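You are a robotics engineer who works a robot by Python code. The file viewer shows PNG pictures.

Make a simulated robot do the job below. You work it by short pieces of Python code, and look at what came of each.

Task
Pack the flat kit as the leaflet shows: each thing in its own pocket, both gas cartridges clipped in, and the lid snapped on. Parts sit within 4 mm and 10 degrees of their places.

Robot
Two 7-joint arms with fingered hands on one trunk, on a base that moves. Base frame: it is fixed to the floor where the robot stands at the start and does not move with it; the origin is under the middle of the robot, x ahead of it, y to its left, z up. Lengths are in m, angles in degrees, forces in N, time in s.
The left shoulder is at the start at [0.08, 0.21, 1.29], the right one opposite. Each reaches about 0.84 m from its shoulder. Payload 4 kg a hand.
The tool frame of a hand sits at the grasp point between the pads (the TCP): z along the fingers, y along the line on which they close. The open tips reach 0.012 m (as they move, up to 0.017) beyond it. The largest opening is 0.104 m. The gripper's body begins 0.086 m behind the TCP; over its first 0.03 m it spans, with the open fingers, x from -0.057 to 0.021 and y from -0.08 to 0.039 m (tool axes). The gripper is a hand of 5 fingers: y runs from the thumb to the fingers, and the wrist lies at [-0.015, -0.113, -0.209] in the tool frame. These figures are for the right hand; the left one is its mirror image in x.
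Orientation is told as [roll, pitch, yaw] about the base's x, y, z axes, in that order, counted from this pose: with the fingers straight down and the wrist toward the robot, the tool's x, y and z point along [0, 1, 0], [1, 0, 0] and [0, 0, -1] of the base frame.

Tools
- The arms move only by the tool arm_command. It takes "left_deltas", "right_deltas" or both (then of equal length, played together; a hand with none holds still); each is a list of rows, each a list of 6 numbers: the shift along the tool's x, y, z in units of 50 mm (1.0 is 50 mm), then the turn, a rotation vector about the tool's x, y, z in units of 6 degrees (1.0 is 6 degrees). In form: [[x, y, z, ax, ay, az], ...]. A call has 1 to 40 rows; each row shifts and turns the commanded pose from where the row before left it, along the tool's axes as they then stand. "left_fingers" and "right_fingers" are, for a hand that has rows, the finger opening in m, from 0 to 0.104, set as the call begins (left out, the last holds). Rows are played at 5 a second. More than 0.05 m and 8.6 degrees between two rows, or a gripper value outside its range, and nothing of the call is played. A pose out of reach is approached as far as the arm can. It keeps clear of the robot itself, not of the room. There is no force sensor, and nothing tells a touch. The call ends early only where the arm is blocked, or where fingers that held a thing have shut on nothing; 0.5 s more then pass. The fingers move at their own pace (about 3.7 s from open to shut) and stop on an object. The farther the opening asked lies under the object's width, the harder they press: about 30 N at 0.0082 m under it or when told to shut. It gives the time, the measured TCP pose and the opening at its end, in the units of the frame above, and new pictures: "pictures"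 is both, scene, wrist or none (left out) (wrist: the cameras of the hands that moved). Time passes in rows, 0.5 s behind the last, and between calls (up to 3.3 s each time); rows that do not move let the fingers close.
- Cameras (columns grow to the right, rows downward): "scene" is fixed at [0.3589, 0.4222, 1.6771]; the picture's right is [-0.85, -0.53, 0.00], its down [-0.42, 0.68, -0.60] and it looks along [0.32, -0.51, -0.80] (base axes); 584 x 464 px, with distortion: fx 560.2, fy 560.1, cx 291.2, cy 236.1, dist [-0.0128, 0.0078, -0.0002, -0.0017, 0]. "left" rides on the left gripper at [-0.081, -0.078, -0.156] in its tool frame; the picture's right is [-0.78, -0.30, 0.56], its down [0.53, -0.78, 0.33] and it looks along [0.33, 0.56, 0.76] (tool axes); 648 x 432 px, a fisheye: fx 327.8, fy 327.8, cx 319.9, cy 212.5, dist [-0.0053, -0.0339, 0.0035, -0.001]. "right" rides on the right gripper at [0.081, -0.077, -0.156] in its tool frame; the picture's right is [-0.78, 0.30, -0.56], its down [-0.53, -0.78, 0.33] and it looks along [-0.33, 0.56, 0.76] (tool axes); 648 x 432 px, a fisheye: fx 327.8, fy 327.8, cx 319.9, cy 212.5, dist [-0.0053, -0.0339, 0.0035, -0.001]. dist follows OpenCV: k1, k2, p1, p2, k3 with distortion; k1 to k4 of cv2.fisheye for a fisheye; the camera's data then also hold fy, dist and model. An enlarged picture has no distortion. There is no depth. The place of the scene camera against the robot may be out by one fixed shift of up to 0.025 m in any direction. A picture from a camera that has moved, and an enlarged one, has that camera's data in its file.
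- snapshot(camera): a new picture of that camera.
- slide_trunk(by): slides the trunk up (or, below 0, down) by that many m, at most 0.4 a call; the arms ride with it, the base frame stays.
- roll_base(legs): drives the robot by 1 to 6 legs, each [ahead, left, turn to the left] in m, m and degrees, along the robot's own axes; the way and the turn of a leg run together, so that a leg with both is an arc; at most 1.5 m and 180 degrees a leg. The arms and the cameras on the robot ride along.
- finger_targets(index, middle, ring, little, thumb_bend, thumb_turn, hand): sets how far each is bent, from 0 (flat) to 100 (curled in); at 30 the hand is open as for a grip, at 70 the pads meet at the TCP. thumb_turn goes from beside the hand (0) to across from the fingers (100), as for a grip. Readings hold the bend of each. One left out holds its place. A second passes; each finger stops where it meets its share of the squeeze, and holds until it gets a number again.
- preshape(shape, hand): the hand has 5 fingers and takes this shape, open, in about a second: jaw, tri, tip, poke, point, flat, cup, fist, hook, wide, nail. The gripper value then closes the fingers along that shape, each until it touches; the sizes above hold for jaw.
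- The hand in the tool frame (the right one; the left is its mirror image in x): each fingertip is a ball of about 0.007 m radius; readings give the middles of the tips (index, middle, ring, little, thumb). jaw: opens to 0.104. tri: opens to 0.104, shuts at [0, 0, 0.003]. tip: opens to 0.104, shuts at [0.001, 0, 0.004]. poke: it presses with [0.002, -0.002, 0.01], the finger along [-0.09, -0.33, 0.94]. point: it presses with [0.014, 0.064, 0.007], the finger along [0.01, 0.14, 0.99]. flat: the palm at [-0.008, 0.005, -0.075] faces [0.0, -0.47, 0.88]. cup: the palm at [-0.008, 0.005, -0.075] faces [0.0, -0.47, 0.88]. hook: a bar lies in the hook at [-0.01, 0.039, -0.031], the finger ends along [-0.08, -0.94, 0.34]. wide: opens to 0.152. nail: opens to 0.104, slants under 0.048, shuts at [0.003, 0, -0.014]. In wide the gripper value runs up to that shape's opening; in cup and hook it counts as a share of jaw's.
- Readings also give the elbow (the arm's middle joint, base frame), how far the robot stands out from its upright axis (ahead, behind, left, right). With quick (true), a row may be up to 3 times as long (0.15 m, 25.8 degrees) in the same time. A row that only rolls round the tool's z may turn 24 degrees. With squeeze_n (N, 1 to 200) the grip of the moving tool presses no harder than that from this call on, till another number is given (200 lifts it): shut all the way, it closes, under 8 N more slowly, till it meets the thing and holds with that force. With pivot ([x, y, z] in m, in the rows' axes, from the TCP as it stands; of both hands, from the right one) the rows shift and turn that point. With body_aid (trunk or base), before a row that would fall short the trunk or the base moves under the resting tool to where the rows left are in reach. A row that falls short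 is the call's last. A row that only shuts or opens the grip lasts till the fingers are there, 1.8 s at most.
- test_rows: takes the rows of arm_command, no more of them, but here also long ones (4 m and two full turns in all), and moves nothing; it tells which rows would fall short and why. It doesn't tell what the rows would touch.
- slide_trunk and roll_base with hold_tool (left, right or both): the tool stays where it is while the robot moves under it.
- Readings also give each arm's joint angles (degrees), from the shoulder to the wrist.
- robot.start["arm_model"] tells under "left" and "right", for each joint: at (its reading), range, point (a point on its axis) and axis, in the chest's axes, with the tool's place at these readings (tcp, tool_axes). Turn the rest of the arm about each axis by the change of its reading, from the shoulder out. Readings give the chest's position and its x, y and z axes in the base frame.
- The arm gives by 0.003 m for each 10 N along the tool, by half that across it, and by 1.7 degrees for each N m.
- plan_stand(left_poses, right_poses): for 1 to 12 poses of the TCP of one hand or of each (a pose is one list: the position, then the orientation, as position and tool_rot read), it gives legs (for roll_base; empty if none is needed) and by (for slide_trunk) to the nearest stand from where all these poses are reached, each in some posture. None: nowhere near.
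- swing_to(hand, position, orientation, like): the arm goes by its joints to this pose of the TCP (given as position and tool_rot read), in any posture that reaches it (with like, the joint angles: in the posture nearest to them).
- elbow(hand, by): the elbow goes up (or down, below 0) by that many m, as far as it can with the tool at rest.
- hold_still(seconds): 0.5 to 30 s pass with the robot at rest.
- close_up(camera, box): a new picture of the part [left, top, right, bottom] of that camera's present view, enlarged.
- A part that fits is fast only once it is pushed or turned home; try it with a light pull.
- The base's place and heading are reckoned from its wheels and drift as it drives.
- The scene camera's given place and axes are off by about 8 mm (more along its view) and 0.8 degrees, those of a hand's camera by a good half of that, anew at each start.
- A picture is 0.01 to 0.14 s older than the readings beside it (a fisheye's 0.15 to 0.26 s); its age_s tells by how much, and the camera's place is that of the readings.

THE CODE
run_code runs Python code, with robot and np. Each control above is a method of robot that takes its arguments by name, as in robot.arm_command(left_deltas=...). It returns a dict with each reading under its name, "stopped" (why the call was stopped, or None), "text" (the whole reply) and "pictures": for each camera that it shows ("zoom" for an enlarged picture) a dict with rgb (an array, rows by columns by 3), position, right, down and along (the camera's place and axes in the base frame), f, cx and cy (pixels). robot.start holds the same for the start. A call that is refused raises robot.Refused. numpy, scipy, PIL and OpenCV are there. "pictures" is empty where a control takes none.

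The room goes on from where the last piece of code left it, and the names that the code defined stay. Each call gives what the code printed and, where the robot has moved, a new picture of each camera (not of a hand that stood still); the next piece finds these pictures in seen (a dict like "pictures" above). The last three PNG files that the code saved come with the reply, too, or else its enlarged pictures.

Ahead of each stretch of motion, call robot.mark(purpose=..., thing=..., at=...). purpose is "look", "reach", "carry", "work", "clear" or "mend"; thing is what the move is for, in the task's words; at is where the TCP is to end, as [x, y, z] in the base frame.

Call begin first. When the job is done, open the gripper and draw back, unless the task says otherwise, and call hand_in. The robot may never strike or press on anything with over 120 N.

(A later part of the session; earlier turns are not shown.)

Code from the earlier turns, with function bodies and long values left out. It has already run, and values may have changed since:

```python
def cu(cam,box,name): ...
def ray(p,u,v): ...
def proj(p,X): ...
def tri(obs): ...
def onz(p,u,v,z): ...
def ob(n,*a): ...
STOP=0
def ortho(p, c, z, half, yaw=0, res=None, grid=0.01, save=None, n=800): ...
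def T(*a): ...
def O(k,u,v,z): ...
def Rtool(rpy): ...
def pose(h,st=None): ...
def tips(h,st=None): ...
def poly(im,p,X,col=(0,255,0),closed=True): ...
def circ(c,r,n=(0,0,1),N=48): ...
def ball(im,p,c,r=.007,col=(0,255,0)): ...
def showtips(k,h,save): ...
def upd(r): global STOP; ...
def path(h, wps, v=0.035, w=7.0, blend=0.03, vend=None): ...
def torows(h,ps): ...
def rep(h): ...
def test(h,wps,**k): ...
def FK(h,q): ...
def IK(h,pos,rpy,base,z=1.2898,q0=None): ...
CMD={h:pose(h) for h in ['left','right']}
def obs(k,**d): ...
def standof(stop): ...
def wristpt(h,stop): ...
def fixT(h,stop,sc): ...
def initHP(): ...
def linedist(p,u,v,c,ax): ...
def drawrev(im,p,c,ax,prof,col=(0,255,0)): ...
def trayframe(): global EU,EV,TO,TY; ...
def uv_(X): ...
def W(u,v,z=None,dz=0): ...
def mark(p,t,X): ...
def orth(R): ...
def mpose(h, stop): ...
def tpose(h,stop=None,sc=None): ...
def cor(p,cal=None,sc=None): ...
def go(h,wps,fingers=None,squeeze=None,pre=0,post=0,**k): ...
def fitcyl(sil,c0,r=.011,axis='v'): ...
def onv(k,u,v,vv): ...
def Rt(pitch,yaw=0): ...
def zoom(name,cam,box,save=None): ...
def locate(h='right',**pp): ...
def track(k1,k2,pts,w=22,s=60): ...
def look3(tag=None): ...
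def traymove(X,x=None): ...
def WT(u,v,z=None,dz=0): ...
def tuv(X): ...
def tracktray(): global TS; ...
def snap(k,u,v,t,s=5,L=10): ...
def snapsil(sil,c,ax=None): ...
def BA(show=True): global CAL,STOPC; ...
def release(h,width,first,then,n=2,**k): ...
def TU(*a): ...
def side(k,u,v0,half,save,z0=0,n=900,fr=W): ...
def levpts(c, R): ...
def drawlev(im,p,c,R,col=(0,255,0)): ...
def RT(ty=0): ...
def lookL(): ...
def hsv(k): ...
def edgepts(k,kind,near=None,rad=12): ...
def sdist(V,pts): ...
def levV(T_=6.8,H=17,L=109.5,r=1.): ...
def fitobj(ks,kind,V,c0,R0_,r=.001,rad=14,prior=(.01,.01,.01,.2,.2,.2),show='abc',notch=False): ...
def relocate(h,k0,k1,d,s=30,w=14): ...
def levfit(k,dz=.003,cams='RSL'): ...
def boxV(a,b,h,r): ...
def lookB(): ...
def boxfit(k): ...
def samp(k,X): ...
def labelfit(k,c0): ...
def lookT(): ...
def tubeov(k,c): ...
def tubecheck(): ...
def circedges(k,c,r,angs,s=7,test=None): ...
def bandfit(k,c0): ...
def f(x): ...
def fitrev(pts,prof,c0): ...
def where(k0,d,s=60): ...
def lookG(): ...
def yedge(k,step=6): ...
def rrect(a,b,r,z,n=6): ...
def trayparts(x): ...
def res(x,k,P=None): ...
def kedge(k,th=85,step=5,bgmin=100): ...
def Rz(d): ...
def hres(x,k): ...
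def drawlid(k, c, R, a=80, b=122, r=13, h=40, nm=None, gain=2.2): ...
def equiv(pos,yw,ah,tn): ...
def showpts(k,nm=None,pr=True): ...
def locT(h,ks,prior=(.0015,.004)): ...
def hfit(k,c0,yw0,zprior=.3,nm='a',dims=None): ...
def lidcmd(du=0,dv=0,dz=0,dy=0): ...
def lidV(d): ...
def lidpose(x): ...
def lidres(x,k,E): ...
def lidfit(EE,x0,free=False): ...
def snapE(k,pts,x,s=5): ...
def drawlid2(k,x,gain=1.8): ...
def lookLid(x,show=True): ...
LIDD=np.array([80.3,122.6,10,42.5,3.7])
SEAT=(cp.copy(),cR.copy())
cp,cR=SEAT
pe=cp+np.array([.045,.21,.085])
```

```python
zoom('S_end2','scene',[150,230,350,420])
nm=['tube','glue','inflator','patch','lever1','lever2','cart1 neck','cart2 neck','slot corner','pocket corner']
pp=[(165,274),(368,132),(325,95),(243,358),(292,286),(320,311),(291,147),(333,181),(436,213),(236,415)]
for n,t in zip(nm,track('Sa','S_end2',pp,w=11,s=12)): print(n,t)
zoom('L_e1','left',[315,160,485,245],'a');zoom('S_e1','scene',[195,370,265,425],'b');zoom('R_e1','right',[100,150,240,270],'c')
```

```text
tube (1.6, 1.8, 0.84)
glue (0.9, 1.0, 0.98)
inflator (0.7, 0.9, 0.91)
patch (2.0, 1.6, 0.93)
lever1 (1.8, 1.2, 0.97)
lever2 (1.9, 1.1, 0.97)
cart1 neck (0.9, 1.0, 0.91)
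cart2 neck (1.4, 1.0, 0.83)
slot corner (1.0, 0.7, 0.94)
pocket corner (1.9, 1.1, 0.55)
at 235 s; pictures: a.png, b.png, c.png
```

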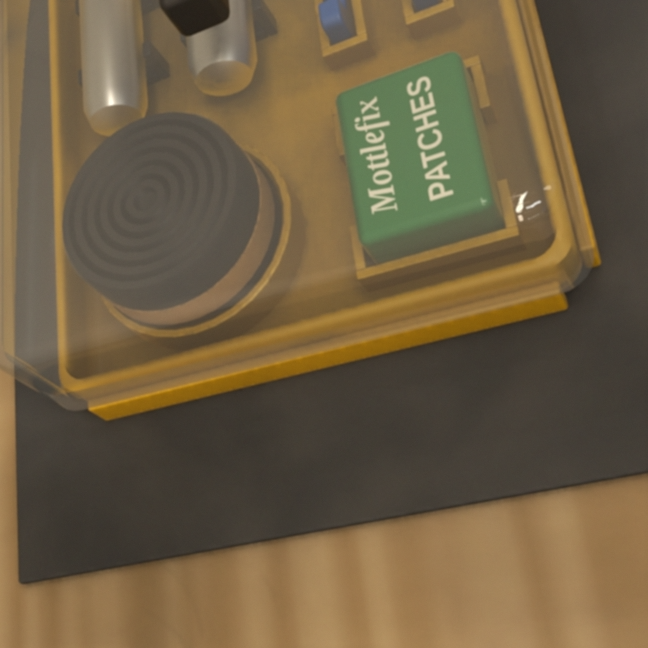

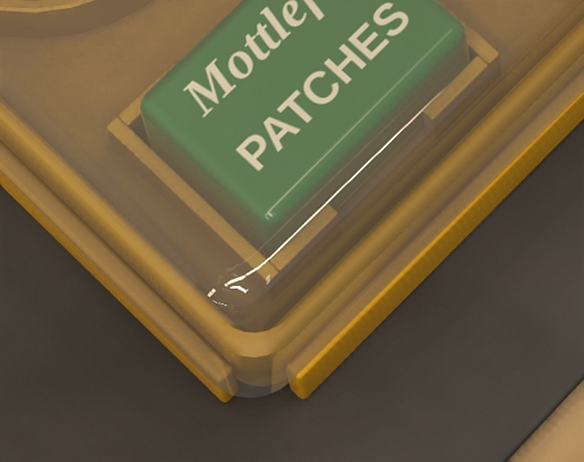

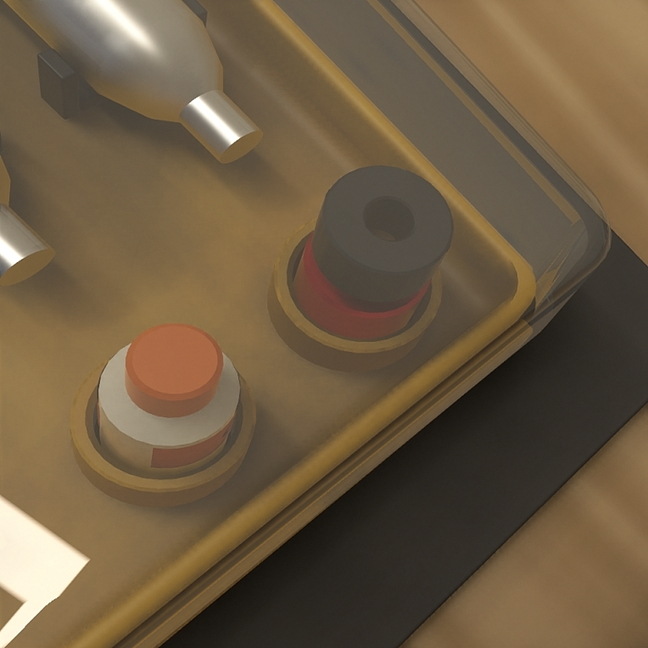

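```python
CMD['right']=pose('right');cp,cR=CMD['right'];pe=cp+[-.03,-.04,.06]
mark('clear','flat kit',pe)
go('right',[(pe,cR)],fingers=.1,v=.018)
```

```text
right t 236.4 pos [ 0.6358 -0.1612  0.9729] rot [-0.2, 0.1, 6.1] err mm [ 0.5 -1.9 -0.1] w 0.0953 q [-3.5, 10.2, -1.1, 115.5, 8.5, -89.5, -11.4]
  tips [[0.009, 0.0567, 0.0031], [-0.0077, 0.0564, 0.0037], [-0.025, -0.0065, -0.0552], [-0.0356, -0.0095, -0.0626], [0.0004, -0.0579, 0.0018]] [32.0, 32.0, 95.0, 96.0, 33.0, 97.0]
at 236 s; pictures: scene, right
```

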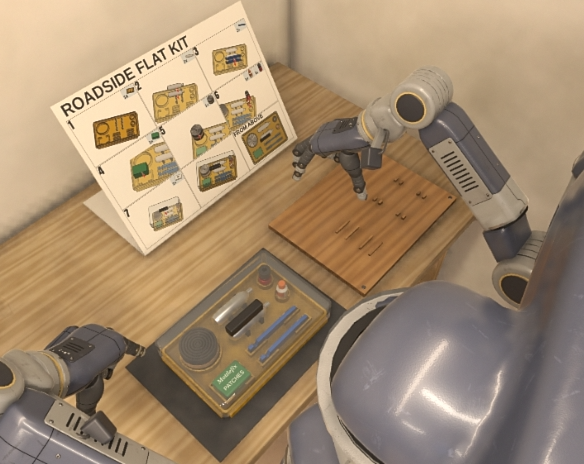

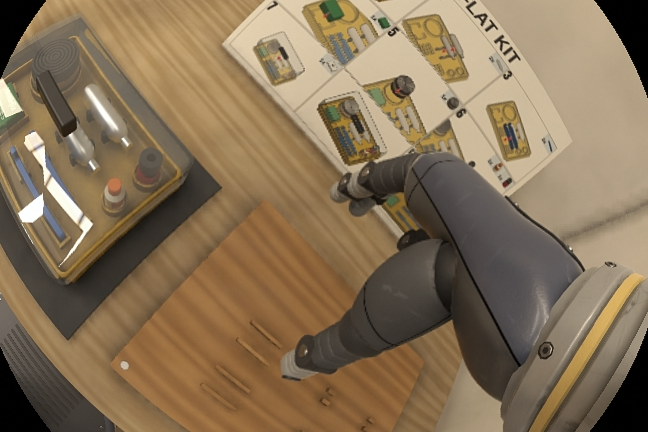

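Request:
hand_in()

```text
Handed in.
```

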